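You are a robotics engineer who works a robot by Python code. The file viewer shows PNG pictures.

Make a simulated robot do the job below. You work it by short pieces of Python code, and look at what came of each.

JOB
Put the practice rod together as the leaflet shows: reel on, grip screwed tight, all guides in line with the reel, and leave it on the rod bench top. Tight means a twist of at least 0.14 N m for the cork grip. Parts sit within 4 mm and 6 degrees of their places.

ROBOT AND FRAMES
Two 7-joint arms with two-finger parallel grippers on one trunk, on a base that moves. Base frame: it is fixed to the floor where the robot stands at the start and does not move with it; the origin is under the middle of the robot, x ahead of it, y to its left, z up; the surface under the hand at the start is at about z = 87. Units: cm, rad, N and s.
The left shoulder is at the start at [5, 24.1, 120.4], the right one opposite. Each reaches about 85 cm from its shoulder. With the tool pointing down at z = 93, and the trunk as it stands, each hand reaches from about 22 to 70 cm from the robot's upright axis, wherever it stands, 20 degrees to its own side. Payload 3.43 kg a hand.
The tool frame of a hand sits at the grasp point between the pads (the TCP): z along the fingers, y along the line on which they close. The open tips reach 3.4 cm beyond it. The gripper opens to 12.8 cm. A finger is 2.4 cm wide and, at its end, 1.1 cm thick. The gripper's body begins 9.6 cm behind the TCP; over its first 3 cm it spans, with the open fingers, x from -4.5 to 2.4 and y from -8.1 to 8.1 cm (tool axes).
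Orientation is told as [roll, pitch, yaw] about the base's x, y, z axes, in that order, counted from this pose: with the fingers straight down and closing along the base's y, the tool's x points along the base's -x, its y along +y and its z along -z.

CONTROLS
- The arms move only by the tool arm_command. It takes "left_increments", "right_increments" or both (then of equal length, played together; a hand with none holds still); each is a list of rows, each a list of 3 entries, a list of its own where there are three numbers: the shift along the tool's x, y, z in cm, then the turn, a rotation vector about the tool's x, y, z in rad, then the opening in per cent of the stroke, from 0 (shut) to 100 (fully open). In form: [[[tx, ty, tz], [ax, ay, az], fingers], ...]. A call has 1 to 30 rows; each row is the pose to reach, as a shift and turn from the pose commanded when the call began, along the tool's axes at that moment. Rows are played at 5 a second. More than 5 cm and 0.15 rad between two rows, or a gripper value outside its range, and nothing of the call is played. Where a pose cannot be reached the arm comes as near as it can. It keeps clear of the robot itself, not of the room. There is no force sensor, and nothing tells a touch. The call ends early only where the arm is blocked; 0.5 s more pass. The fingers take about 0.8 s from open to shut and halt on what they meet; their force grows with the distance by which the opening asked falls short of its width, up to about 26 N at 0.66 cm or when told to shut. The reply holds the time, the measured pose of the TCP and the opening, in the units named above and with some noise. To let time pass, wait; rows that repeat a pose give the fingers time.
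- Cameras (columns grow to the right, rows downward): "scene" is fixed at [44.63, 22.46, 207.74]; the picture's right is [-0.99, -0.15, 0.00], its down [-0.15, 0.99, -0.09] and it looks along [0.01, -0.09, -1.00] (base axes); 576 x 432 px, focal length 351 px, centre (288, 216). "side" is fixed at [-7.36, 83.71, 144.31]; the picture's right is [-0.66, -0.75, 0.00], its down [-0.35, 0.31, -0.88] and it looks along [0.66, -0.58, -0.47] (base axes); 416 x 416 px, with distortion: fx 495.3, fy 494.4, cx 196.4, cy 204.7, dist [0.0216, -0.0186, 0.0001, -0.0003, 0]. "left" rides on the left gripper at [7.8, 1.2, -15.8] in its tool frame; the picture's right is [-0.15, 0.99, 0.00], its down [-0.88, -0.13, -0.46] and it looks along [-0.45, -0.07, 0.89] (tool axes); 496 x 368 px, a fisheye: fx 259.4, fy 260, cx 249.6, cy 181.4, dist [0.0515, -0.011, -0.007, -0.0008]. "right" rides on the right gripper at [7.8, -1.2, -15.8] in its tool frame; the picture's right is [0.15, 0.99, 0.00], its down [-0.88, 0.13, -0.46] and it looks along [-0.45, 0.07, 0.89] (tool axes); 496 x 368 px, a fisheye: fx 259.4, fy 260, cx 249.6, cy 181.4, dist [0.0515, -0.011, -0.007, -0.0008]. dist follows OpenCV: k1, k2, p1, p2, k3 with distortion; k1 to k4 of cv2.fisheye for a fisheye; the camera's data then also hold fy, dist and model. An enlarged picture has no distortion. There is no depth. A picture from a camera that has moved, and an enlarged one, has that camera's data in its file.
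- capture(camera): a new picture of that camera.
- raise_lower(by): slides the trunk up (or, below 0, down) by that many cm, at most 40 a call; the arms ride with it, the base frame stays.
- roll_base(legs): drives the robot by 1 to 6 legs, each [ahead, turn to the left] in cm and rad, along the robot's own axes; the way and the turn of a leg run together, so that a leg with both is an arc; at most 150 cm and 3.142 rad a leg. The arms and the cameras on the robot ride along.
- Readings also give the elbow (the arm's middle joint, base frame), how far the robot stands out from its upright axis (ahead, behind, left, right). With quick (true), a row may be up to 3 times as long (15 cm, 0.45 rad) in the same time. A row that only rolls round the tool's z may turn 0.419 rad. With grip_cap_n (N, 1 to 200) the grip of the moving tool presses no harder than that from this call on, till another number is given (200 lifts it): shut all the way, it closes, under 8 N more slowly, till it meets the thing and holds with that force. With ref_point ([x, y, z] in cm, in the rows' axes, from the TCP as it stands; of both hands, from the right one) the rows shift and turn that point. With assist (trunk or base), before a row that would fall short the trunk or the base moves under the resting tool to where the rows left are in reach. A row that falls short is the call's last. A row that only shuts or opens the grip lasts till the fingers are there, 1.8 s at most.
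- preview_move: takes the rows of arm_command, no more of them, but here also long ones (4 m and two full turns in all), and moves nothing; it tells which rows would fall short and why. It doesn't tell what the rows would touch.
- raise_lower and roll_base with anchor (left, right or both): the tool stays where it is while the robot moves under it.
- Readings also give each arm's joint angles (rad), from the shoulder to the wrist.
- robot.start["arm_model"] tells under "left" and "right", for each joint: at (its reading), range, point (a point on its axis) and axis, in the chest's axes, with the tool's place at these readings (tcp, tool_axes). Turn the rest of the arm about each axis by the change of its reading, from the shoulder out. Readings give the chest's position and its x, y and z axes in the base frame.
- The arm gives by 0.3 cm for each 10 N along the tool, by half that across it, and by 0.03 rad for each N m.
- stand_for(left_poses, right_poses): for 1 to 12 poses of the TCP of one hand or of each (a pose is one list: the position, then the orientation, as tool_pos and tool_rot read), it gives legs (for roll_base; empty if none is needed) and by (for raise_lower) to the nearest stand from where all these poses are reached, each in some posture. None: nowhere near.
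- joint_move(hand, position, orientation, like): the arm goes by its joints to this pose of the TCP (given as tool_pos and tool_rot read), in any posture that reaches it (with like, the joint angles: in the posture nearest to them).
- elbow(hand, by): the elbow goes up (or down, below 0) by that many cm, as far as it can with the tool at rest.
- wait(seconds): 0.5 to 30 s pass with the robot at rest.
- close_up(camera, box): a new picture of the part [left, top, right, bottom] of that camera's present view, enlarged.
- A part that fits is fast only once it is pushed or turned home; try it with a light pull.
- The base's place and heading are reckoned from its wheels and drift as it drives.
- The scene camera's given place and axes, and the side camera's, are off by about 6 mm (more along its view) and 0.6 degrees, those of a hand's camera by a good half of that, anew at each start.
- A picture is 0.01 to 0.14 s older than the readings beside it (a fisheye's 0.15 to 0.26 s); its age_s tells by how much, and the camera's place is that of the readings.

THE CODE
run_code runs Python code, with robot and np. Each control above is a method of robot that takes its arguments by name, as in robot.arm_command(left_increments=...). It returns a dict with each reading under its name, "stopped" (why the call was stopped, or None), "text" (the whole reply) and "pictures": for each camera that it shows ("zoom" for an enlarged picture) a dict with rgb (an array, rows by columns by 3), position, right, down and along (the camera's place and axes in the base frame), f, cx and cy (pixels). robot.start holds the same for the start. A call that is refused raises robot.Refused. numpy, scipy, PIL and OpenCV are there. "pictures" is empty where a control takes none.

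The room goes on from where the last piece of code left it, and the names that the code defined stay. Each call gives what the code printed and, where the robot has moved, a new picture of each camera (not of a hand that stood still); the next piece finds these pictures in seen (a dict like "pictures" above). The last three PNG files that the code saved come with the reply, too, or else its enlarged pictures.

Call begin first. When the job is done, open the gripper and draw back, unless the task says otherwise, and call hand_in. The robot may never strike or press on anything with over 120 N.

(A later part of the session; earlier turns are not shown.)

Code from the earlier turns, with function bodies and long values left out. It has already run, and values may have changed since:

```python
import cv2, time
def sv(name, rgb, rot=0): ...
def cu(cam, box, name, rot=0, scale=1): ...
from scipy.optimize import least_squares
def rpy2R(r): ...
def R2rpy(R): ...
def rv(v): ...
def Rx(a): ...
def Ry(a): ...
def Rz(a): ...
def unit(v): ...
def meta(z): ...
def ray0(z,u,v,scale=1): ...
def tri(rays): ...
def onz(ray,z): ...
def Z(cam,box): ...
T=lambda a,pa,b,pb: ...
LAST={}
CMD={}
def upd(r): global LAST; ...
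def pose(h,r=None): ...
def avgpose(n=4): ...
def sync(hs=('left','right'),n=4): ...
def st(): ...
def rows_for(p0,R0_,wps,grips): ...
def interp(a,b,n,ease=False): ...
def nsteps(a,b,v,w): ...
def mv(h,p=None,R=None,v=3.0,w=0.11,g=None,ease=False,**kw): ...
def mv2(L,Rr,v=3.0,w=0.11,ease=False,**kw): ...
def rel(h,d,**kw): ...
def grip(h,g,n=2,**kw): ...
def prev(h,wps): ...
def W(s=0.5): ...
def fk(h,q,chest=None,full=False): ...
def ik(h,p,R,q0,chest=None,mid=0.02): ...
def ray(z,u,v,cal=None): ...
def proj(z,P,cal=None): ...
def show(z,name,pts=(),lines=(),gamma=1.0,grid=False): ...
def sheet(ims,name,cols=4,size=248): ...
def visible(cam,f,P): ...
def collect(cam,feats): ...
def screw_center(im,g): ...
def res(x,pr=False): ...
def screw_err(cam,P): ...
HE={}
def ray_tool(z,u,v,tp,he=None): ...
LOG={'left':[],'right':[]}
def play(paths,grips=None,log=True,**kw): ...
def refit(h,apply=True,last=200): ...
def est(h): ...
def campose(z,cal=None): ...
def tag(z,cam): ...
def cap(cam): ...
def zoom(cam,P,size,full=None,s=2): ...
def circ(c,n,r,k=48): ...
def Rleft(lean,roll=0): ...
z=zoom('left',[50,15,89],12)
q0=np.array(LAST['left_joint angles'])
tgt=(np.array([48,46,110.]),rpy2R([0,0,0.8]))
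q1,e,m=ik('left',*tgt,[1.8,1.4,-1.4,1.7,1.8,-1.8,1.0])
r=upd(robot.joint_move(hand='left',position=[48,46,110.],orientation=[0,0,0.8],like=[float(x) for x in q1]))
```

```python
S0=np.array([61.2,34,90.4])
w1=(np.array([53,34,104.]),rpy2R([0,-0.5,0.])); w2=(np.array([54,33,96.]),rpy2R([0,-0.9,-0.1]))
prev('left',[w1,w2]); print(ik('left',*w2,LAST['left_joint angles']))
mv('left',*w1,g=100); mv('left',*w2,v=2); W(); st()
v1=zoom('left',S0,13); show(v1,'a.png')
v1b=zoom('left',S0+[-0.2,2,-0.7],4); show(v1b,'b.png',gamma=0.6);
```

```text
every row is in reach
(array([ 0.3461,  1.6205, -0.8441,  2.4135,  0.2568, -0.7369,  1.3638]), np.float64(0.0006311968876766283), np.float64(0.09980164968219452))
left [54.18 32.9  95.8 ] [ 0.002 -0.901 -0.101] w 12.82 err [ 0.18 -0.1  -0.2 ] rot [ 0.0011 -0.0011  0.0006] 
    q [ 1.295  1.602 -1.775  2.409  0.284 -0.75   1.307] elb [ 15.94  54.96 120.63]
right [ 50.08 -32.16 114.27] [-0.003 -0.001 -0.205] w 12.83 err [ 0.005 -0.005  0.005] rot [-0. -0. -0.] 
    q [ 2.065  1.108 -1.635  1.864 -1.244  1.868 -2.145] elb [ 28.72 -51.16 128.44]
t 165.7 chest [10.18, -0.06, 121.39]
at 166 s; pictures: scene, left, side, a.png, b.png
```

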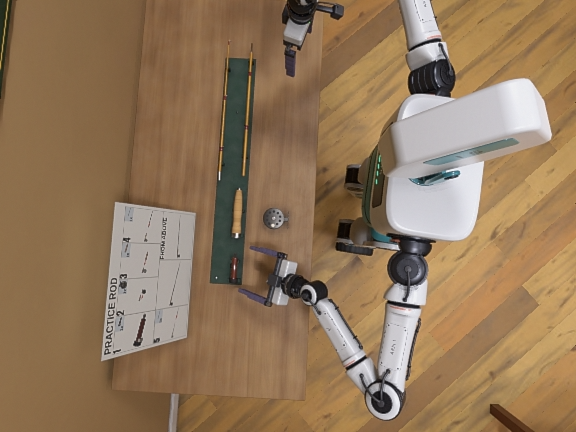

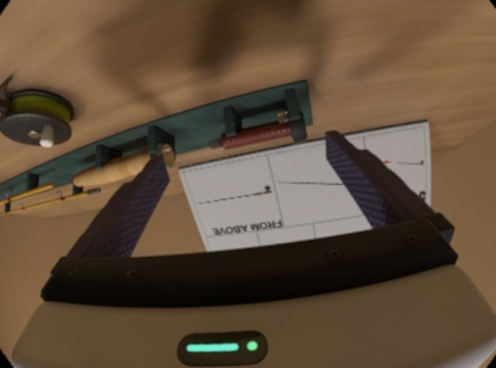

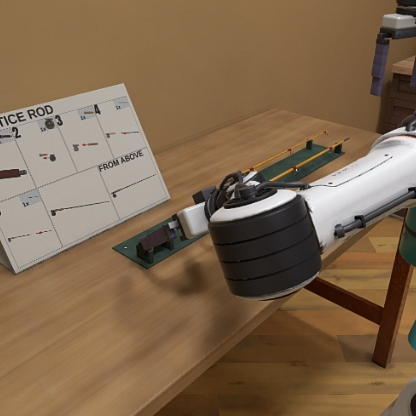

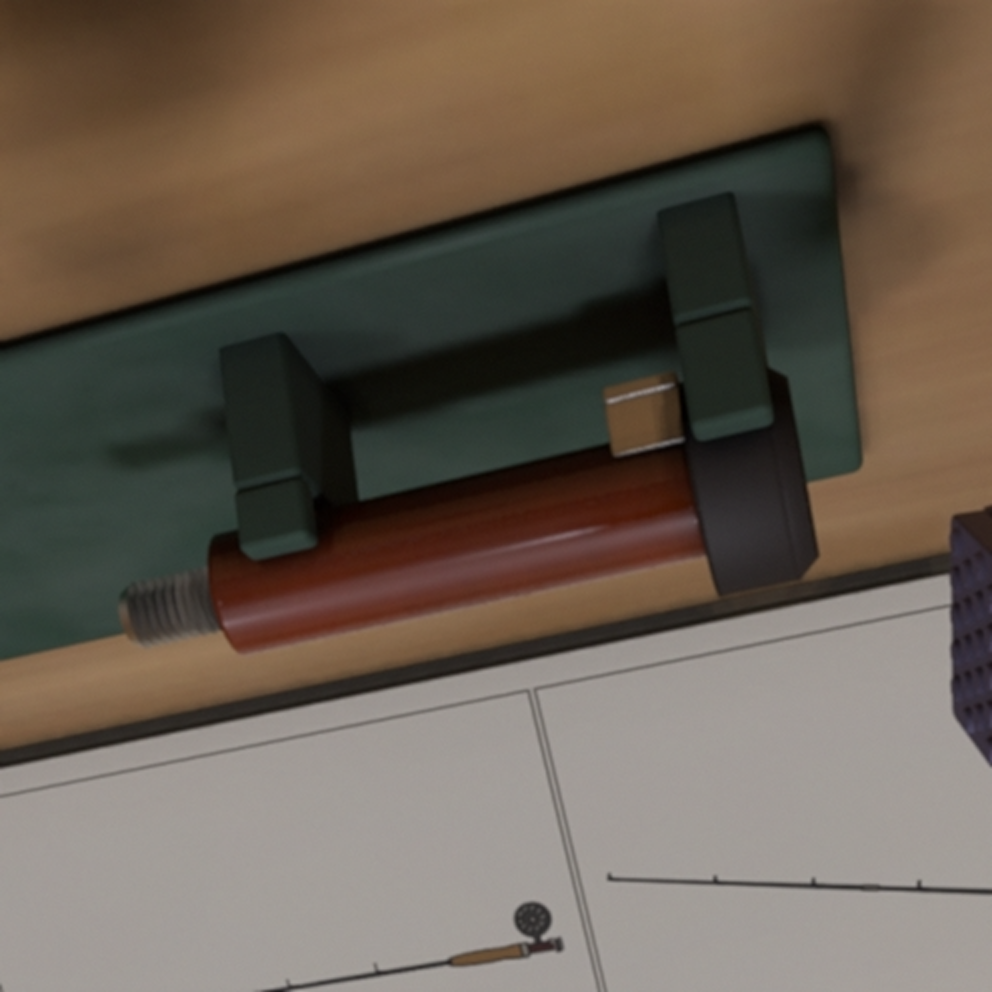

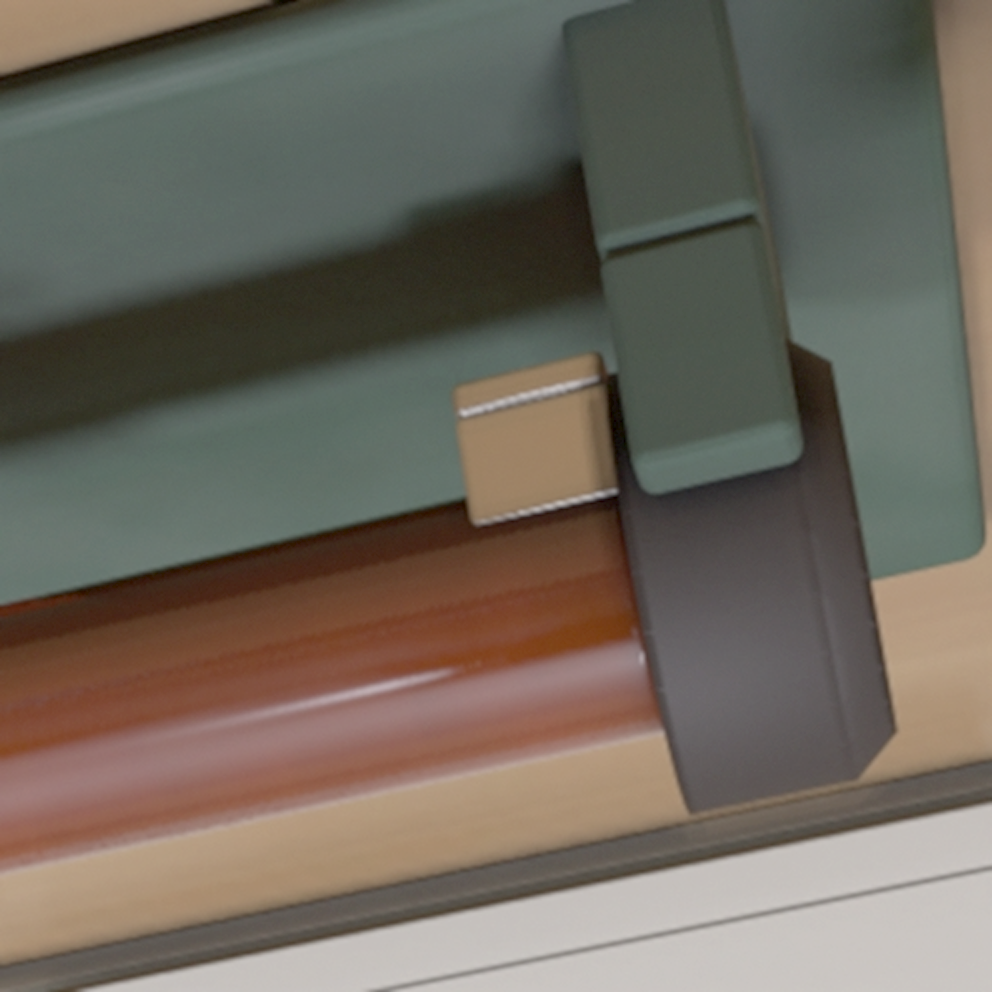

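```python
def Rleft(lean,yaw=0,roll=0): return Rz(yaw)@Ry(roll)@Rx(-lean)@rpy2R([0,0,np.pi/2])
mv('left',[53,34,104.],rpy2R([0,-0.4,0.3]))
Rg=Rleft(0.52,0.093)
w=(np.array([61.1,34,90.4])-9*Rg[:,2],Rg); print(w[0],ik('left',*w,LAST['left_joint angles']))
prev('left',[w]); mv('left',*w,g=50); W(); st()
v2=zoom('left',S0,13); show(v2,'a.png');
```

```text
[60.6847 38.4526 98.2104] (array([ 1.3007,  1.131 , -1.2718,  1.259 ,  1.9564, -1.4843,  1.7555]), np.float64(0.00016202644308913083), np.float64(0.5228467650056381))
every row is in reach
left [60.76 38.52 98.17] [-0.001  0.521  1.664] w 6.42 err [ 0.0753  0.0674 -0.0404] rot [-0.0009 -0.001   0.0007] 
    q [ 1.391  1.15  -1.412  1.265  2.014 -1.443  1.737] elb [ 29.69  51.78 119.73]
right [ 50.08 -32.16 114.26] [-0.003 -0.001 -0.205] w 12.83 err [ 0.005 -0.005 -0.005] rot [-0. -0. -0.] 
    q [ 2.056  1.115 -1.641  1.873 -1.253  1.855 -2.143] elb [ 28.81 -50.94 129.14]
t 171.4 chest [10.01, 0.1, 121.9]
at 171 s; pictures: scene, left, side, a.png
```

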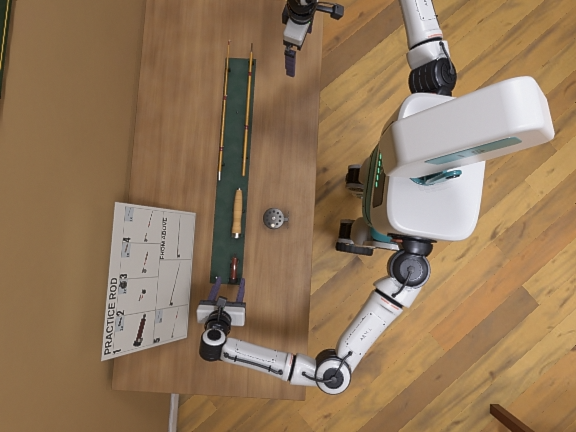

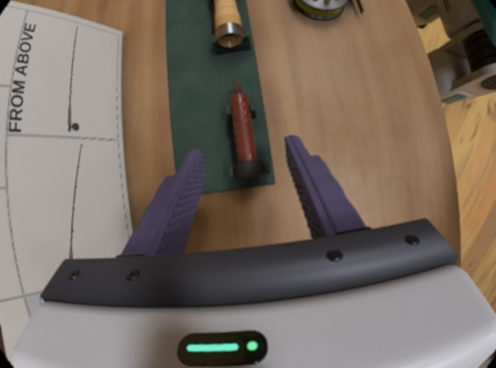

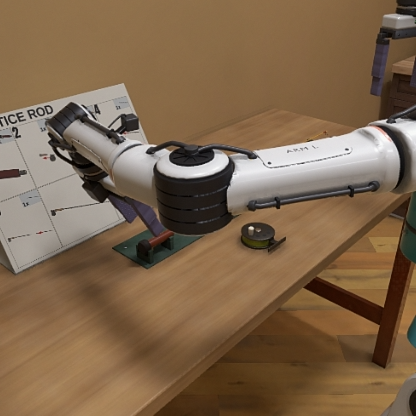

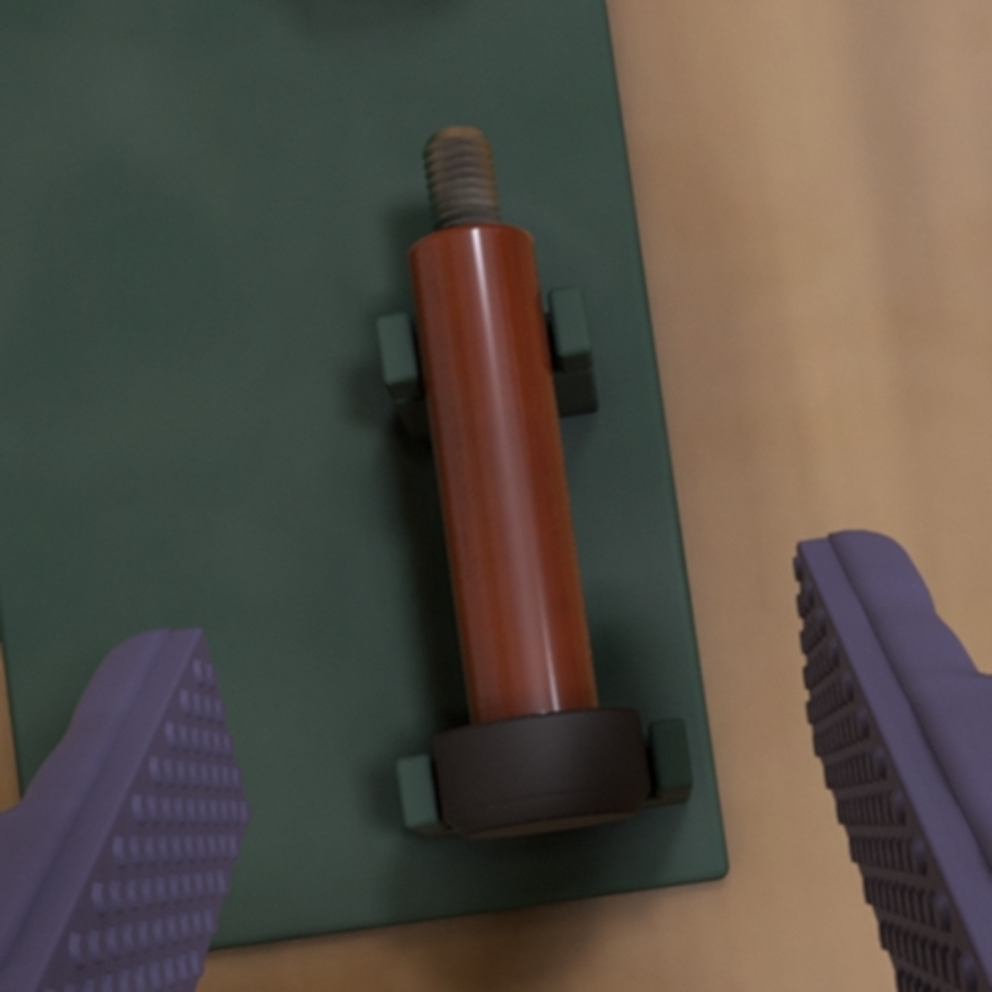

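```python
from scipy.ndimage import map_coordinates, gaussian_filter1d
def lab(z):
    if 'lab' not in z: z['lab']=cv2.cvtColor(cv2.GaussianBlur(np.asarray(z['img']).astype(np.uint8),(0,0),1.0),cv2.COLOR_RGB2LAB).astype(np.float32)
    return z['lab']
def edge_search(z,uv,nrm,tan,w=12,wt=(0.5,1,1),avg=4):
    L=lab(z); ts=np.arange(-w,w+0.01,0.5); prof=0
    for k in range(-avg,avg+1,2):
        pts=uv[None]+ts[:,None]*nrm[None]+k*tan[None]
        prof=prof+np.stack([map_coordinates(L[...,c],[pts[:,1],pts[:,0]],order=1,mode='nearest')*wt[c] for c in range(3)],1)
    g=np.linalg.norm(gaussian_filter1d(prof,2,axis=0,order=1),axis=1); i=int(np.argmax(g))
    if i==0 or i==len(ts)-1: return None
    d=0.5*(g[i-1]-g[i+1])/(g[i-1]-2*g[i]+g[i+1]+1e-9)
    return uv+(ts[i]+0.5*d)*nrm
def sil(z,O,u,t,r,side):
    o,_=campose(z); C=O+u*t; v=o-C; v=v-u*(v@u); D=np.linalg.norm(v); v/=D; n=np.cross(u,v)
    sa=r/D; return C+r*(sa*v+side*np.sqrt(1-sa*sa)*n)
def cyl_edges(z,O,u,ts,r,w=12,sides=(1,-1),**kw):
    out=[]; H,Wd=z['img'].shape[:2]
    for t in ts:
        rr=r(t) if callable(r) else r
        for sd in sides:
            a=proj(z,sil(z,O,u,t,rr,sd)); b=proj(z,sil(z,O,u,t+0.1,rr,sd)); tan=unit(b-a); nrm=np.array([-tan[1],tan[0]])
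            if not(w<a[0]<Wd-w and w<a[1]<H-w): continue
            e=edge_search(z,a,nrm,tan,w,**kw)
            if e is not None: out.append((z,e,rr,sd,t))
    return out
def linedist(rayod,O,u):
    o,d=rayod; n=unit(np.cross(u,d)); return (o-O)@n
def closest_t(rayod,O,u):
    o,d=rayod; A=np.array([u,-d]).T; return np.linalg.lstsq(A,o-O,rcond=None)[0][0]
def fit_cyl(E,O,u,free_r=True,prior=None):
    a=unit(np.cross(u,[0.1,0.2,1])); b=np.cross(u,a); RS=[ray(z,*e) for z,e,*_ in E]
    def par(x): return O+a*x[0]+b*x[1],unit(u+a*x[2]+b*x[3])
    def f(x):
        O2,u2=par(x); r=[(abs(linedist(rs,O2,u2))-(e[2]+(x[4] if free_r else 0)))/0.01 for rs,e in zip(RS,E)]
        return np.r_[r,x[:2]/2,x[2:4]/0.3,x[4]/0.5]
    s=least_squares(f,np.zeros(5),loss='cauchy'); O2,u2=par(s.x)
    print('fit n',len(E),'dr %.3f'%s.x[4],'med res %.4f'%(0.01*np.median(abs(s.fun[:-5]))),O2,u2)
    return O2,u2,s.x[4]
def cyl_lines(z,O,u,segs):
    L=[]
    for t0,t1,r in segs:
        for sd in (1,-1): L.append([sil(z,O,u,t0,r,sd),sil(z,O,u,t1,r,sd)])
        L+= [circ(O+u*t0,u,r),circ(O+u*t1,u,r)]
    return L
A,e1=tri([ray(v1,697,490),ray(v2,534,722)]); B,e2=tri([ray(v1,228,595),ray(v2,471,246)]); print(A,B,e1,e2,np.linalg.norm(A-B))
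SO,Su=A,unit(B-A)
for w_ in (14,7):
    E=cyl_edges(v1,SO,Su,np.linspace(1.3,5,12),0.87,w_)+cyl_edges(v2,SO,Su,np.linspace(.5,5,12),0.87,w_)
    SO,Su,dr=fit_cyl(E,SO,Su)
segs=[(-1.5,0,1.45),(0,6.8,0.87+dr),(6.8,8.3,0.5)]
show(v1,'a.png',lines=cyl_lines(v1,SO,Su,segs)); show(v2,'b.png',lines=cyl_lines(v2,SO,Su,segs));
```

```text
[60.8689 36.8026 90.5163] [61.5072 30.0461 90.5288] [0.06, 0.06] [0.036, 0.036] 6.786521798154999
fit n 48 dr 0.004 med res 0.0059 [60.8803 36.8036 90.495 ] [ 0.0896 -0.996   0.0035]
fit n 48 dr 0.005 med res 0.0061 [60.8801 36.8036 90.4952] [ 0.0897 -0.996   0.0034]
at 171 s; pictures: a.png, b.png
```

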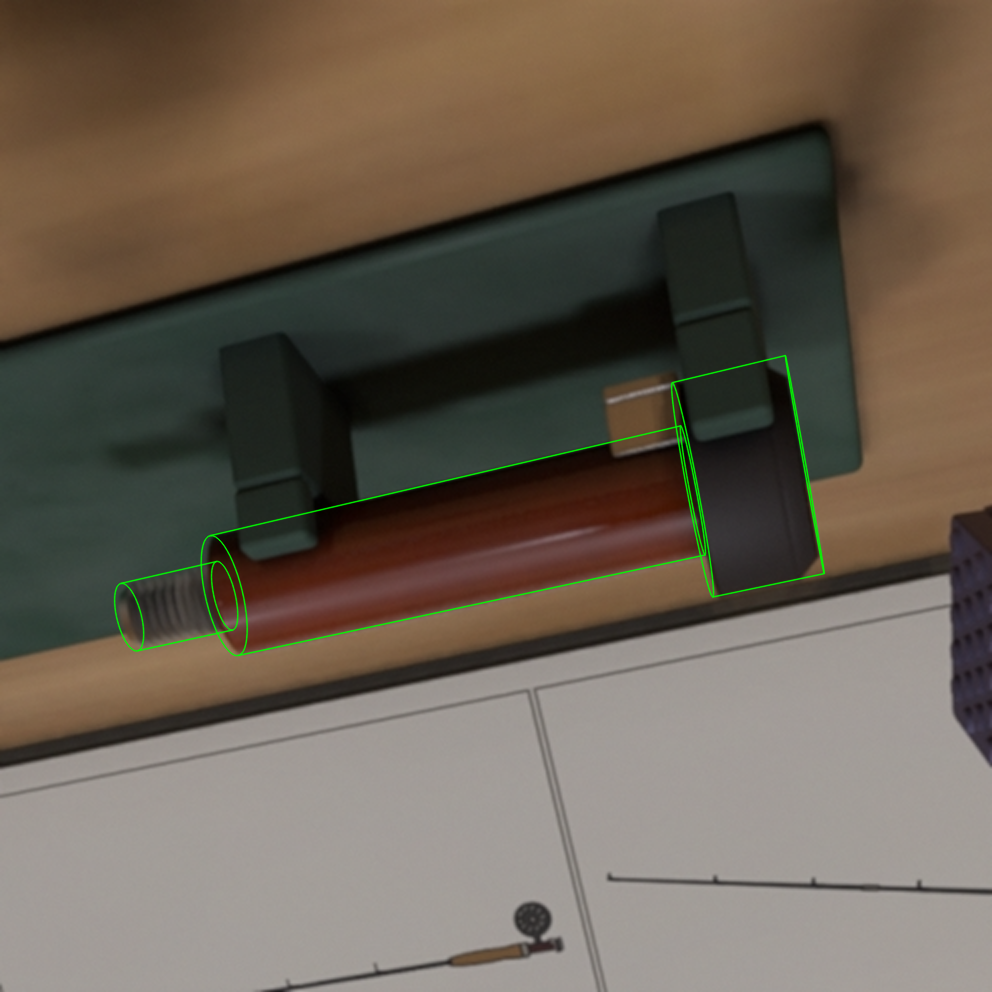

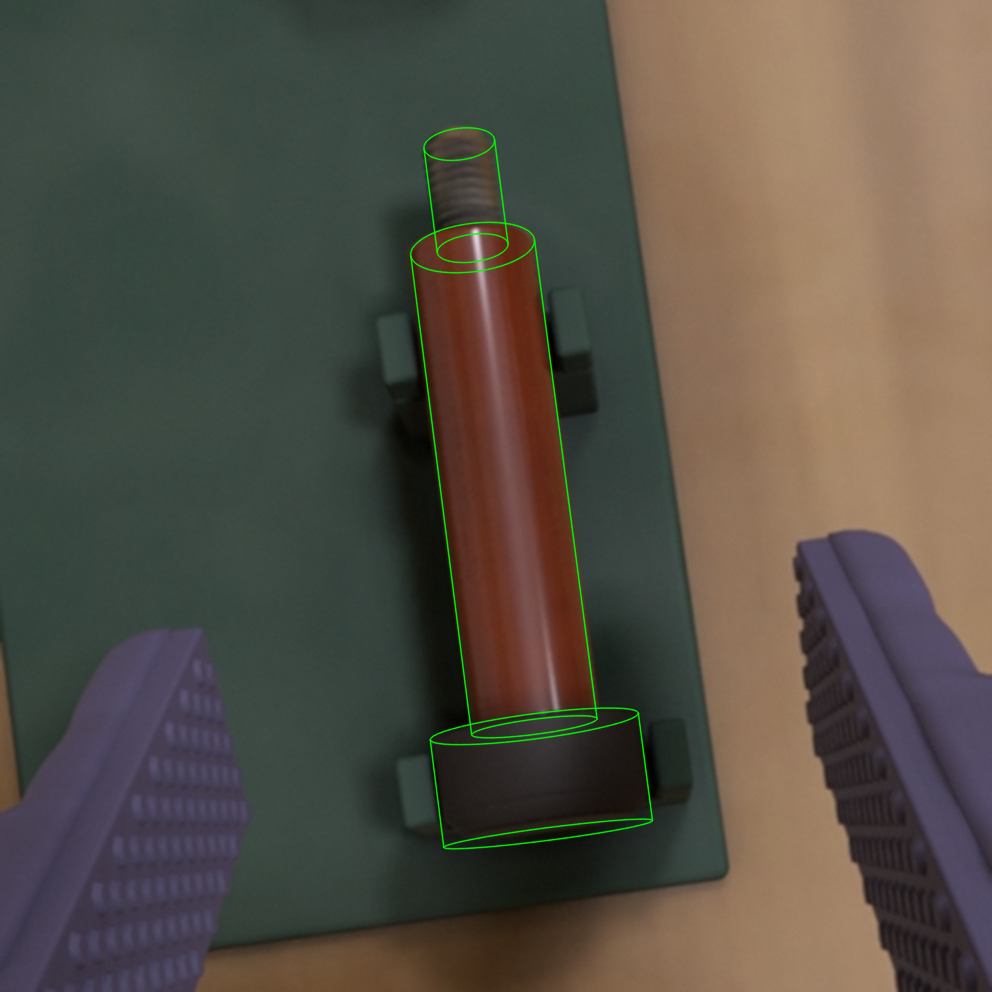

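```python
yaw_m=np.arctan2(Su[0],-Su[1]); print(yaw_m)
Rg=Rleft(0.52,yaw_m)
pg=SO+Su*2.7-2.4*Rg[:,2]
mv('left',pg-4*Rg[:,2],Rg,g=32,v=1.5); W(); st()
mv('left',pg,Rg,v=0.7); W(); st()
z=zoom('left',SO+Su*3,13); show(z,'a.png',lines=cyl_lines(z,SO,Su,segs))
z=zoom('side',SO+Su*3,14); show(z,'b.png');
```

```text
0.08981361737142342
left [60.93 37.37 96.02] [-0.001  0.521  1.664] w 4.39 err [ 0.093   0.0883 -0.0385] rot [-0.0009 -0.001   0.0039] 
    q [ 1.347  1.133 -1.417  1.281  2.007 -1.386  1.742] elb [ 29.9   51.15 119.06]
right [ 50.08 -32.15 114.27] [-0.003 -0.001 -0.205] w 12.83 err [0.005 0.005 0.005] rot [-0. -0. -0.] 
    q [ 2.056  1.115 -1.641  1.873 -1.253  1.855 -2.143] elb [ 28.81 -50.94 129.14]
t 173.3 chest [10.01, 0.1, 121.9]
left [60.94 35.35 92.49] [-0.001  0.521  1.664] w 4.08 err [-0.0753  0.0478 -0.0972] rot [-0.0009 -0.001   0.0039] 
    q [ 1.279  1.101 -1.428  1.297  1.993 -1.299  1.749] elb [ 30.51  50.97 117.87]
right [ 50.08 -32.15 114.27] [-0.003 -0.001 -0.205] w 12.83 err [0.005 0.005 0.005] rot [-0. -0. -0.] 
    q [ 2.056  1.115 -1.641  1.873 -1.253  1.855 -2.143] elb [ 28.81 -50.94 129.14]
t 175.4 chest [10.01, 0.1, 121.9]
at 175 s; pictures: scene, left, side, a.png, b.png
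```

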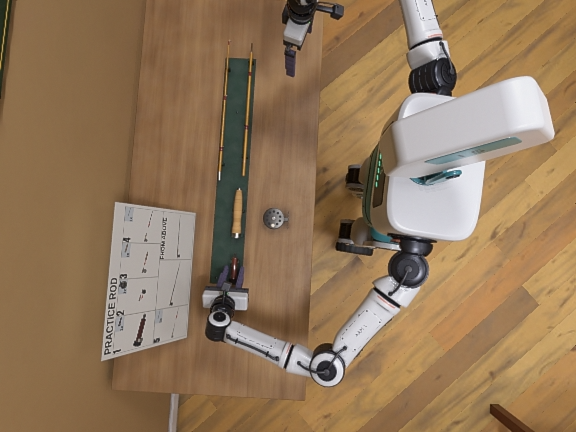

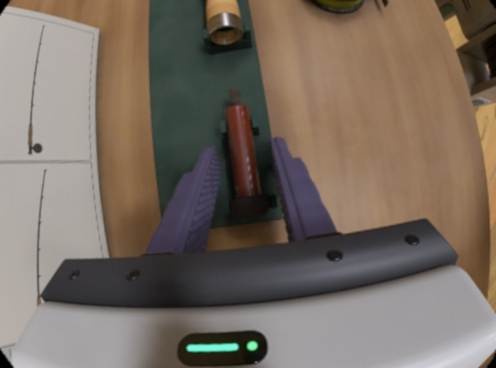

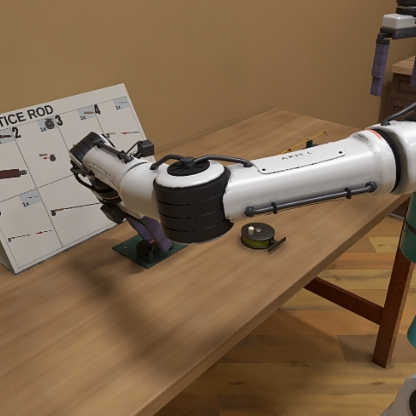

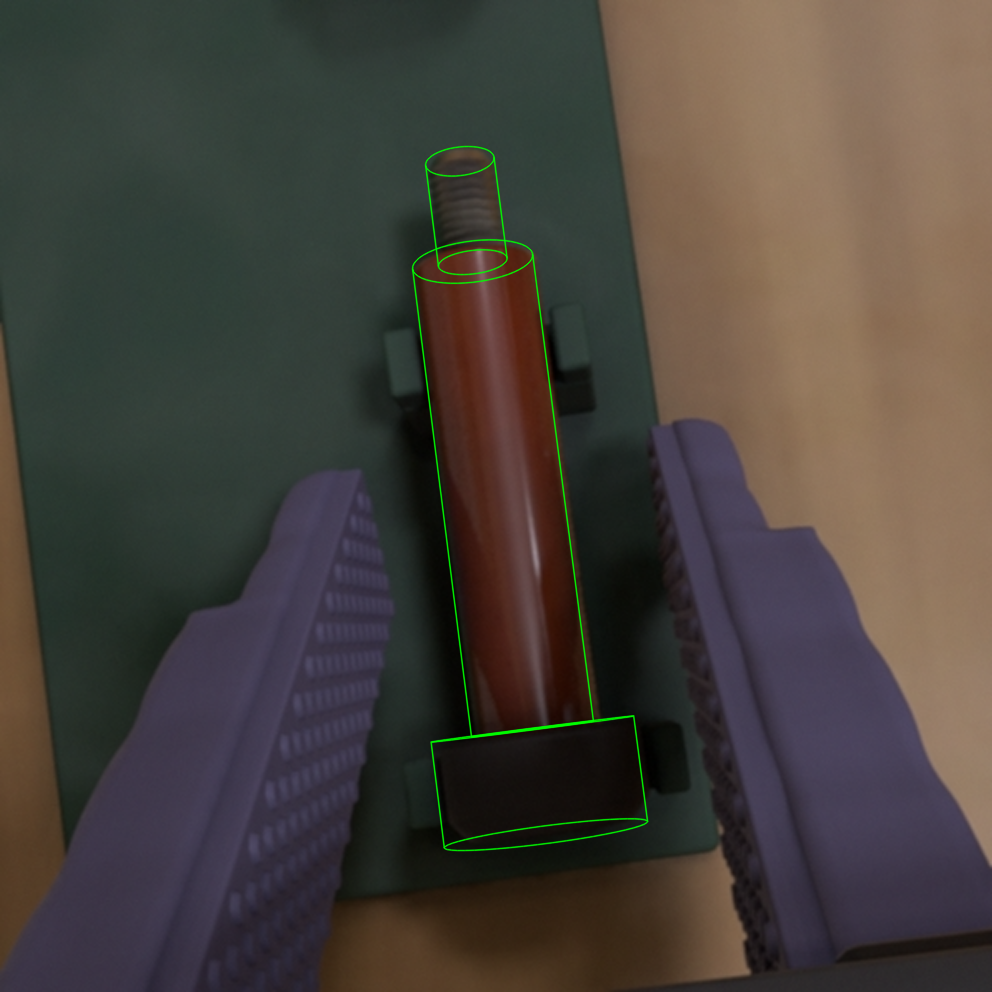

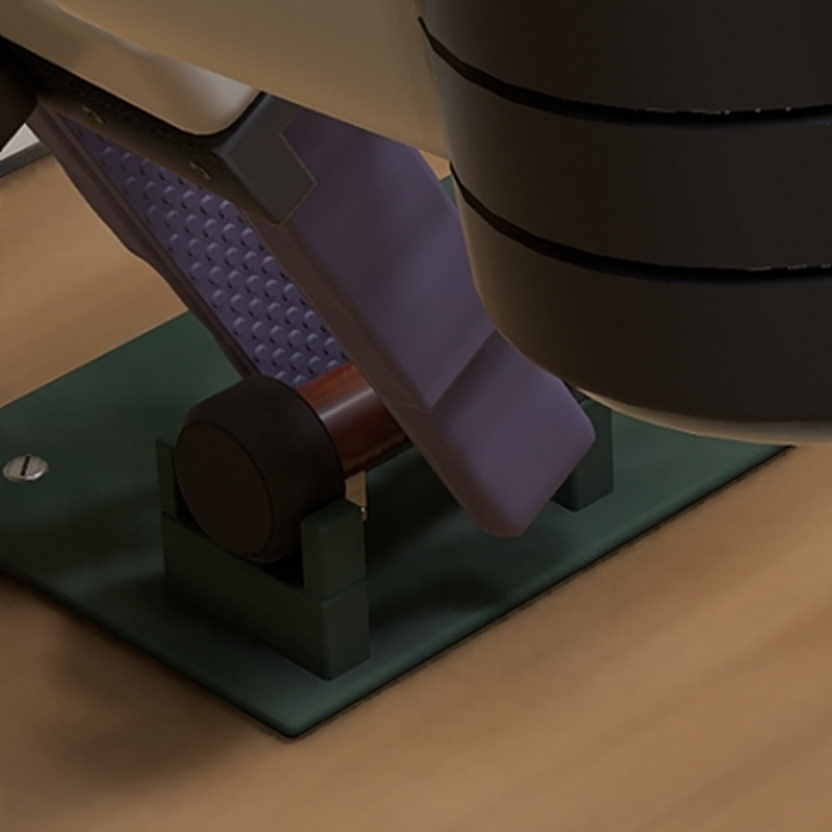

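```python
grip('left',0,grip_cap_n=6,log=False); W(); print(LAST['left_grip_width'])
assert LAST['left_grip_width']<1.95
grip('left',0,grip_cap_n=200,log=False); W(); print(LAST['left_grip_width'])
Tg=est('left')
SEAT_L=(Tg[1].T@(SO-Tg[0]),Tg[1].T@Su)
def seat(T=None):
    p,R=T or est('left'); return p+R@SEAT_L[0],R@SEAT_L[1]
rel('left',[0,0,3],v=0.6); rel('left',[0,0,7],v=2); W(); st()
O,u=seat(); z=zoom('left',O+u*3,13); show(z,'a.png',lines=cyl_lines(z,O,u,segs)); zs1=z
```

```text
1.69
1.64
left [ 61.03  35.37 102.49] [-0.001  0.521  1.662] w 1.64 err [ 0.0147  0.0678 -0.0972] rot [-0.0009 -0.001   0.0019] 
    q [ 1.452  1.129 -1.368  1.342  1.995 -1.492  1.871] elb [ 30.3   51.32 120.79]
right [ 50.09 -32.15 114.27] [-0.003 -0.001 -0.205] w 12.83 err [0.015 0.005 0.005] rot [-0. -0. -0.] 
    q [ 2.053  1.117 -1.642  1.878 -1.255  1.85  -2.143] elb [ 28.83 -51.24 129.13]
t 182.6 chest [10.06, 0.09, 122.17]
at 183 s; pictures: scene, left, side, a.png
```

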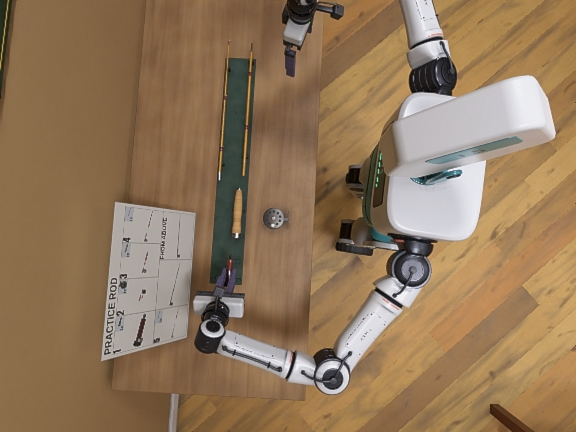

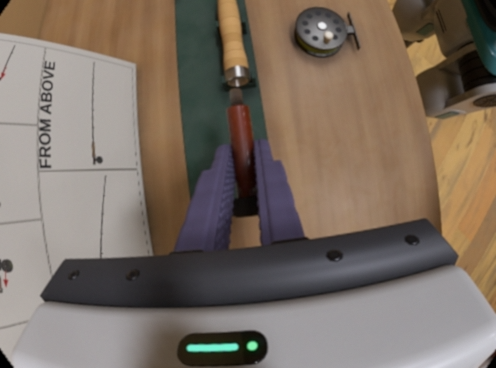

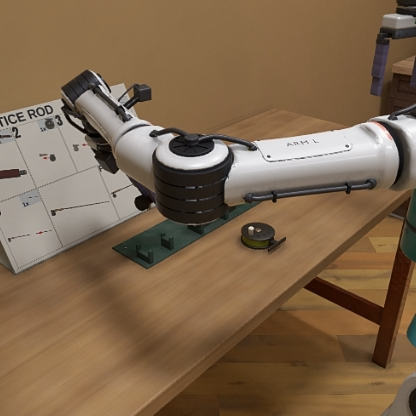

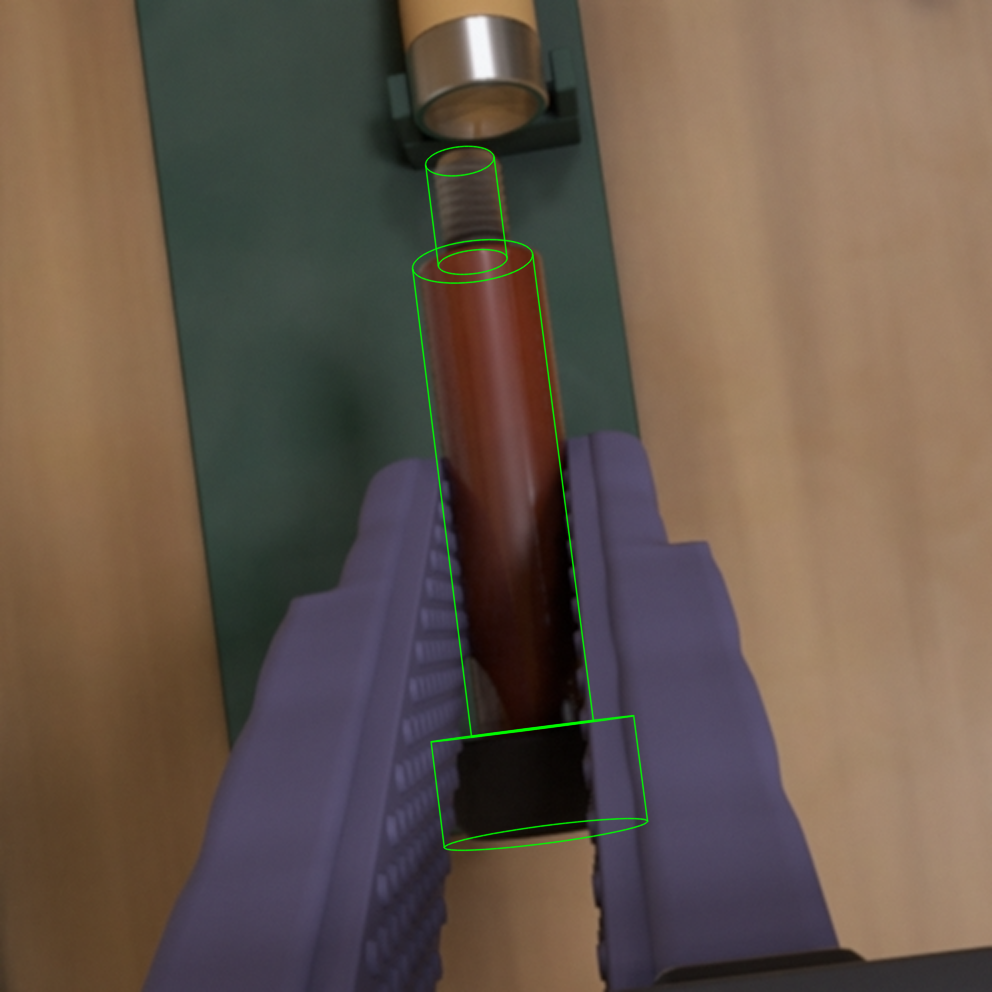

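```python
def Wf(yaw,roll=0): return Rz(yaw)@Ry(roll)
def left_for(O,yaw,roll=0):
    R=Rleft(0.52,yaw,roll); return np.array(O,float)-R@SEAT_L[0],R
def Rreel(yaw,roll=0):
    Wm=Wf(yaw,roll); zt=Wm@[1,0,0]; xt=Wm@[0,0,1]; return np.array([xt,np.cross(zt,xt),zt]).T
print(Rreel(0), R2rpy(Rreel(0,0.3)))
qL=np.array(LAST['left_joint angles'])
out=[]
for O in ([55,10,108],[60,10,108],[60,0,108],[55,0,108],[65,0,108],[60,-10,108]):
  for yaw in (0,0.35,0.7):
    for roll in (0,0.4,0.7):
        Wm=Wf(yaw,roll); L=left_for(O,yaw,roll); Rr=Rreel(yaw,roll); pr=np.array(O)+Wm@[-2.35,-3.05,-5.9]
        q,e,m=ik('right',pr,Rr,[1.6,0.3,-1.9,1.8,-2.2,1.3,2.0],mid=0.05); q2,e2,m2=ik('left',*L,qL,mid=0.05)
        if min(m,m2)>0.2 and e+e2<0.1: print(O,yaw,roll,'R',q.round(2),round(m,2),fk('right',q,full=True)[2][3].round(0),'L',q2.round(2),round(m2,2),fk('left',q2,full=True)[2][3].round(0))
```

```text
[[ 0.  0.  1.]
 [ 0. -1.  0.]
 [ 1.  0.  0.]] [0.     1.2708 3.1416]
[55, 10, 108] 0 0.7 R [ 2.   -0.17 -1.87  2.05 -2.05  1.59  2.28] 0.24 [ 43. -17. 134.] L [ 1.61  0.45 -1.53  1.06  2.41 -1.79  2.5 ] 0.22 [ 44.  36. 123.]
[55, 10, 108] 0.35 0.7 R [ 1.88  0.15 -1.86  2.26 -2.35  1.42  1.93] 0.26 [ 45. -27. 131.] L [ 1.6   0.67 -1.51  1.35  2.4  -1.48  2.79] 0.21 [ 41.  42. 123.]
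[60, 10, 108] 0 0.4 R [ 1.82 -0.2  -2.04  1.96 -2.47  1.74  2.3 ] 0.2 [ 44. -16. 129.] L [ 1.65  0.46 -1.5   1.09  2.23 -1.66  2.39] 0.35 [ 44.  36. 125.]
[60, 10, 108] 0.35 0.7 R [ 1.8   0.23 -1.83  2.13 -2.38  1.33  1.76] 0.39 [ 45. -29. 129.] L [ 1.56  0.51 -1.43  1.02  2.34 -1.63  2.7 ] 0.3 [ 43.  37. 122.]
[60, 0, 108] 0 0.4 R [ 1.89  0.06 -2.17  2.26 -2.59  1.73  2.38] 0.25 [ 45. -24. 131.] L [ 1.63  0.22 -1.44  0.97  2.18 -1.6   2.49] 0.41 [ 46.  29. 124.]
[65, 0, 108] 0.35 0.7 R [ 1.59  0.64 -1.66  2.18 -2.46  1.24  1.38] 0.33 [ 41. -41. 122.] L [ 1.55 -0.02 -1.13  0.32  1.99 -1.79  2.57] 0.22 [ 46.  22. 123.]
at 183 s; pictures: none, as the robot has not moved
```

```python
def look_pose(h,C,Tg,up):
    "tool pose with camera at C looking at Tg (12 deg above centre); up = wished direction of tool +x"
    hp,hR=HE[h]; a=unit(hR@[0,-0.2,1]); xa=unit(np.array([1,0,0])-a*a[0]); M=np.array([xa,np.cross(a,xa),a]).T
    b=unit(np.array(Tg)-C); xb=unit(np.array(up,float)-b*(b@up)); N=np.array([xb,np.cross(b,xb),b]).T
    R=N@M.T; return np.array(C)-R@hp,R
Ow=np.array([58,14,108.]); L=left_for(Ow,0.0,0.7); Wm=Wf(0,0.7)
print(ik('left',*L,qL))
for off in ([-3,-27,-5],[-14,-22,-5],[-2,-18,-20]):
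    C=Ow+Wm@off
    for up in ([-1,0,0],[-1,0,1],[0,0,1]):
        T_=look_pose('right',C,Ow,np.array(up)); q,e,m=ik('right',*T_,LAST['right_joint angles']); pts=fk('right',q,full=True)[2]
        print(off,up,C.round(0),T_[0].round(0),R2rpy(T_[1]).round(2),q.round(2),round(e,2),round(m,2),pts[3].round(0),pts[5].round(0))
```

```text
(array([ 1.6122,  0.4046, -1.5395,  0.8221,  2.3798, -1.9272,  2.3625]), np.float64(0.0006667812268049514), np.float64(0.07993787746594294))
[-3, -27, -5] [-1, 0, 0] [ 52. -13. 106.] [ 59.   3. 108.] [ 1.6  -0.    0.07] [ 0.6   0.24 -0.42  1.46 -1.21  1.25 -2.78] 0.0 0.22 [ 34. -31.  98.] [ 61. -20. 107.]
[-3, -27, -5] [-1, 0, 1] [ 52. -13. 106.] [ 58.   3. 105.] [1.88 0.74 0.23] [ 0.51  0.26 -0.5   1.4  -0.95  1.14 -2.29] 0.0 0.66 [ 31. -31.  97.] [ 59. -20. 100.]
[-3, -27, -5] [0, 0, 1] [ 52. -13. 106.] [ 56.   4. 104.] [3.1  1.23 1.37] [ 0.37  0.34 -0.61  1.56 -0.73  0.86 -1.75] 0.0 0.74 [ 27. -33.  95.] [ 53. -18.  96.]
[-14, -22, -5] [-1, 0, 0] [ 44.  -8. 113.] [ 56.   5. 111.] [ 1.3  -0.06 -0.28] [ 1.13  0.76 -1.24  2.05 -1.68  0.43 -1.8 ] 0.0 0.47 [ 37. -44. 113.] [ 49. -17. 117.]
[-14, -22, -5] [-1, 0, 1] [ 44.  -8. 113.] [ 55.   5. 108.] [ 1.52  0.82 -0.38] [ 0.82  0.76 -1.16  2.04 -1.56  0.16 -1.29] 0.0 0.47 [ 33. -44. 107.] [ 47. -18. 109.]
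[-14, -22, -5] [0, 0, 1] [ 44.  -8. 113.] [ 53.   6. 107.] [3.1  1.5  1.01] [ 0.78  0.74 -1.33  2.14 -0.8  -0.27 -1.44] 0.0 0.37 [ 32. -44. 105.] [ 41. -15. 105.]
[-2, -18, -20] [-1, 0, 0] [44. -4. 94.] [ 55.   6. 102.] [ 2.17  0.18 -0.24] [ 0.04 -0.4   0.1   1.57 -1.43  1.35 -3.  ] 2.98 0.0 [ 18. -12.  94.] [ 48. -14.  92.]
[-2, -18, -20] [-1, 0, 1] [44. -4. 94.] [ 55.   7. 101.] [2.5  0.58 0.2 ] [ 0.11 -0.15 -0.31  1.25 -0.73  1.16 -2.99] 0.0 0.01 [ 20. -19.  92.] [48. -9. 85.]
[-2, -18, -20] [0, 0, 1] [44. -4. 94.] [ 54.   8. 100.] [3.1  0.76 0.9 ] [ 0.11 -0.12 -0.51  1.19 -0.38  1.11 -2.72] 0.0 0.28 [ 20. -19.  92.] [45. -5. 83.]
at 183 s; pictures: none, as the robot has not moved
```

```python
def seat_frame(T=None):
    p,R=T or est('left'); return p+R@SEAT_L[0],R@SEAT_L[1],R@SEAT_D
SEAT_D=Tg[1].T@np.array([0,0,-1.]); SEAT_D=unit(SEAT_D-SEAT_L[1]*(SEAT_D@SEAT_L[1]))
Rl=Rleft(1.35,0.2,0.0); L=(np.array([57,22,106.]),Rl)
q,e,m=ik('left',*L,qL); pts=fk('left',q,full=True)[2]; print(q,e,m,pts[3],pts[5])
O,u,d=seat_frame(L); hh=np.cross(d,u); print(O,u,d,hh)
VIEWS=[]
for off in ((27,6,0),(22,8,12)):
    C=O+u*off[0]+d*off[1]+np.array([-1.,0,0])*off[2]
    T_=look_pose('right',C,O,np.array([-1,0,0.])); q,e,m=ik('right',*T_,LAST['right_joint angles']); pts=fk('right',q,full=True)[2]
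    print(off,C.round(0),T_[0].round(0),R2rpy(T_[1]).round(2),q.round(2),round(e,2),round(m,2),pts[3].round(0),pts[5].round(0)); VIEWS.append(T_)
prev('left',[L]); prev('right',VIEWS);
```

```text
[ 0.323   0.8296 -0.0842  1.6681  2.115  -1.3337  1.9717] 0.00011973502264546186 0.6734501051214317 [ 23.6355  46.9537 102.8303] [ 52.4275  44.5688 111.1672]
[ 57.1269  21.4998 103.5092] [ 0.1299 -0.6604  0.7396] [ 0.1461 -0.725  -0.6731] [-0.9807 -0.1955 -0.0023]
(27, 6, 0) [ 62.  -1. 119.] [ 62.  14. 110.] [0.95 0.24 0.35] [ 1.52 -0.14 -1.29  0.45 -0.89  1.57 -2.75] 0.0 0.25 [ 45. -18. 121.] [ 72.  -3. 123.]
(22, 8, 12) [ 49.   1. 114.] [ 58.  15. 108.] [ 1.04 -0.03 -0.06] [ 1.3   0.34 -1.3   1.61 -1.47  0.77 -2.01] 0.0 0.74 [ 44. -32. 115.] [ 56.  -5. 120.]
every row is in reach
every row is in reach
at 183 s; pictures: scene, side
```

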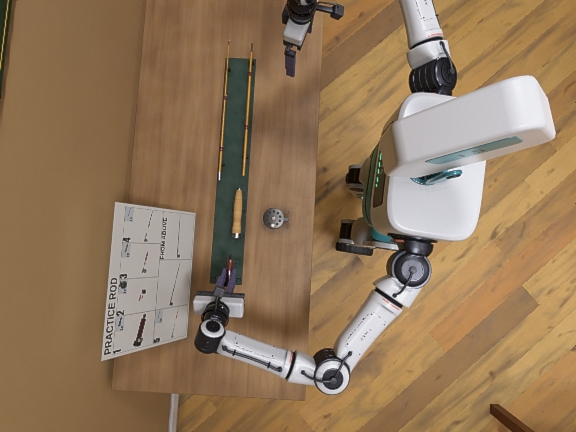

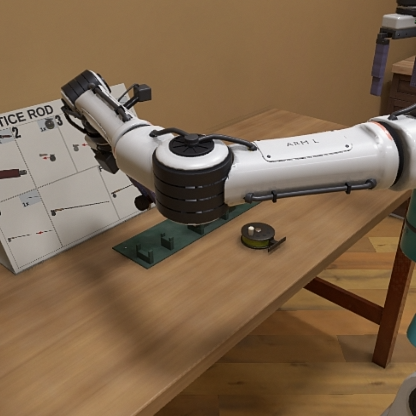

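```python
from scipy.spatial import cKDTree
def boxpts(x,y,z,s=0.6):
    g=[np.linspace(a,b,max(2,int((b-a)/s)+1)) for a,b in (x,y,z)]
    P=np.stack(np.meshgrid(*g),-1).reshape(-1,3)
    m=np.zeros(len(P),bool)
    for k,(a,b) in enumerate((x,y,z)): m|=(P[:,k]==a)|(P[:,k]==b)
    return P[m]
def hand_pts(h,T,w):
    s_=1 if h=='left' else -1
    P=[boxpts((-1.3,1.3),(w/2,w/2+1.2),(0.5,3.4)),boxpts((-1.3,1.3),(-w/2-1.2,-w/2),(0.5,3.4)),boxpts((-1.5,1.5),(w/2,w/2+1.9),(-9.6,0.5)),boxpts((-1.5,1.5),(-w/2-1.9,-w/2),(-9.6,0.5)),
       boxpts((-4.5,2.6),(-8.1,8.1),(-15.5,-9.6),1),boxpts((-4.5,4.5),(-4.5,4.5),(-28,-15.5),1),boxpts((4,10.5),(s_*1.2-2.5,s_*1.2+2.5),(-20,-14.5),1)]
    return np.vstack(P)@T[1].T+T[0]
def cyl_pts(O,u,segs):
    return np.vstack([circ(O+u*t,u,r,12) for t0,t1,r in segs for t in np.linspace(t0,t1,max(2,int((t1-t0)/0.5)))])
def dmin(A,B): return float(cKDTree(A).query(B)[0].min())
VIEWS=[]
for off in ((31,6.5,0),(25,9,13)):
    C=O+u*off[0]+d*off[1]+np.array([-1.,0,0])*off[2]
    T_=look_pose('right',C,O,np.array([-1,0,0.])); VIEWS.append(T_)
LP=np.vstack([hand_pts('left',L,1.7),cyl_pts(O,u,segs)])
pre=(np.array([58,-5,114.]),rpy2R([0.6,0,0]))
for a,b in ((CMD['right'],pre),(pre,VIEWS[1]),(VIEWS[1],VIEWS[0])):
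    print(min(dmin(LP,hand_pts('right',T_,12.8)) for T_ in interp(a,b,8)))
mv('left',*L); W(); 
mv('right',*pre); mv('right',*VIEWS[1],v=2); W(); st()
O,u,d=seat_frame(); h1=zoom('right',O+u*2+d*0.5,8); show(h1,'a.png',gamma=0.7,lines=cyl_lines(h1,O,u,segs))
mv('right',*VIEWS[0],v=2); W(); st()
O,u,d=seat_frame(); h2=zoom('right',O+u*2+d*0.5,6); show(h2,'b.png',gamma=0.7);
```

```text
13.888596619090428
3.106649661289011
3.661630013260575
left [ 56.83  22.01 106.25] [-0.019  1.348  1.753] w 1.64 err [-0.17  0.01  0.25] rot [ 0.0028 -0.0037  0.0007] 
    q [ 1.     1.299 -1.213  1.681  2.824 -0.977  1.501] elb [ 23.93  53.42 117.01]
right [ 56.83  12.58 109.18] [ 1.031 -0.022 -0.04 ] w 12.83 err [-0.1232  0.2916  0.1474] rot [-0.0021 -0.0009 -0.0011] 
    q [ 1.511  0.431 -1.51   1.669 -1.206  0.642 -2.084] elb [ 43.99 -35.53 120.16]
t 190.5 chest [10.12, 0.03, 121.8]
left [ 56.83  22.   106.23] [-0.018  1.348  1.754] w 1.64 err [-0.17  0.    0.23] rot [ 0.0027 -0.0035  0.0008] 
    q [ 1.     1.299 -1.213  1.681  2.824 -0.976  1.501] elb [ 23.93  53.42 117.01]
right [ 62.35  10.84 112.14] [0.937 0.244 0.348] w 12.83 err [-0.1329  0.1362  0.075 ] rot [ 0.0015 -0.0029 -0.0019] 
    q [ 1.576 -0.059 -1.333  0.529 -0.817  1.6   -2.712] elb [ 45.66 -20.25 122.56]
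t 192.5 chest [10.12, 0.03, 121.8]
at 193 s; pictures: scene, right, left, side, a.png, b.png
```

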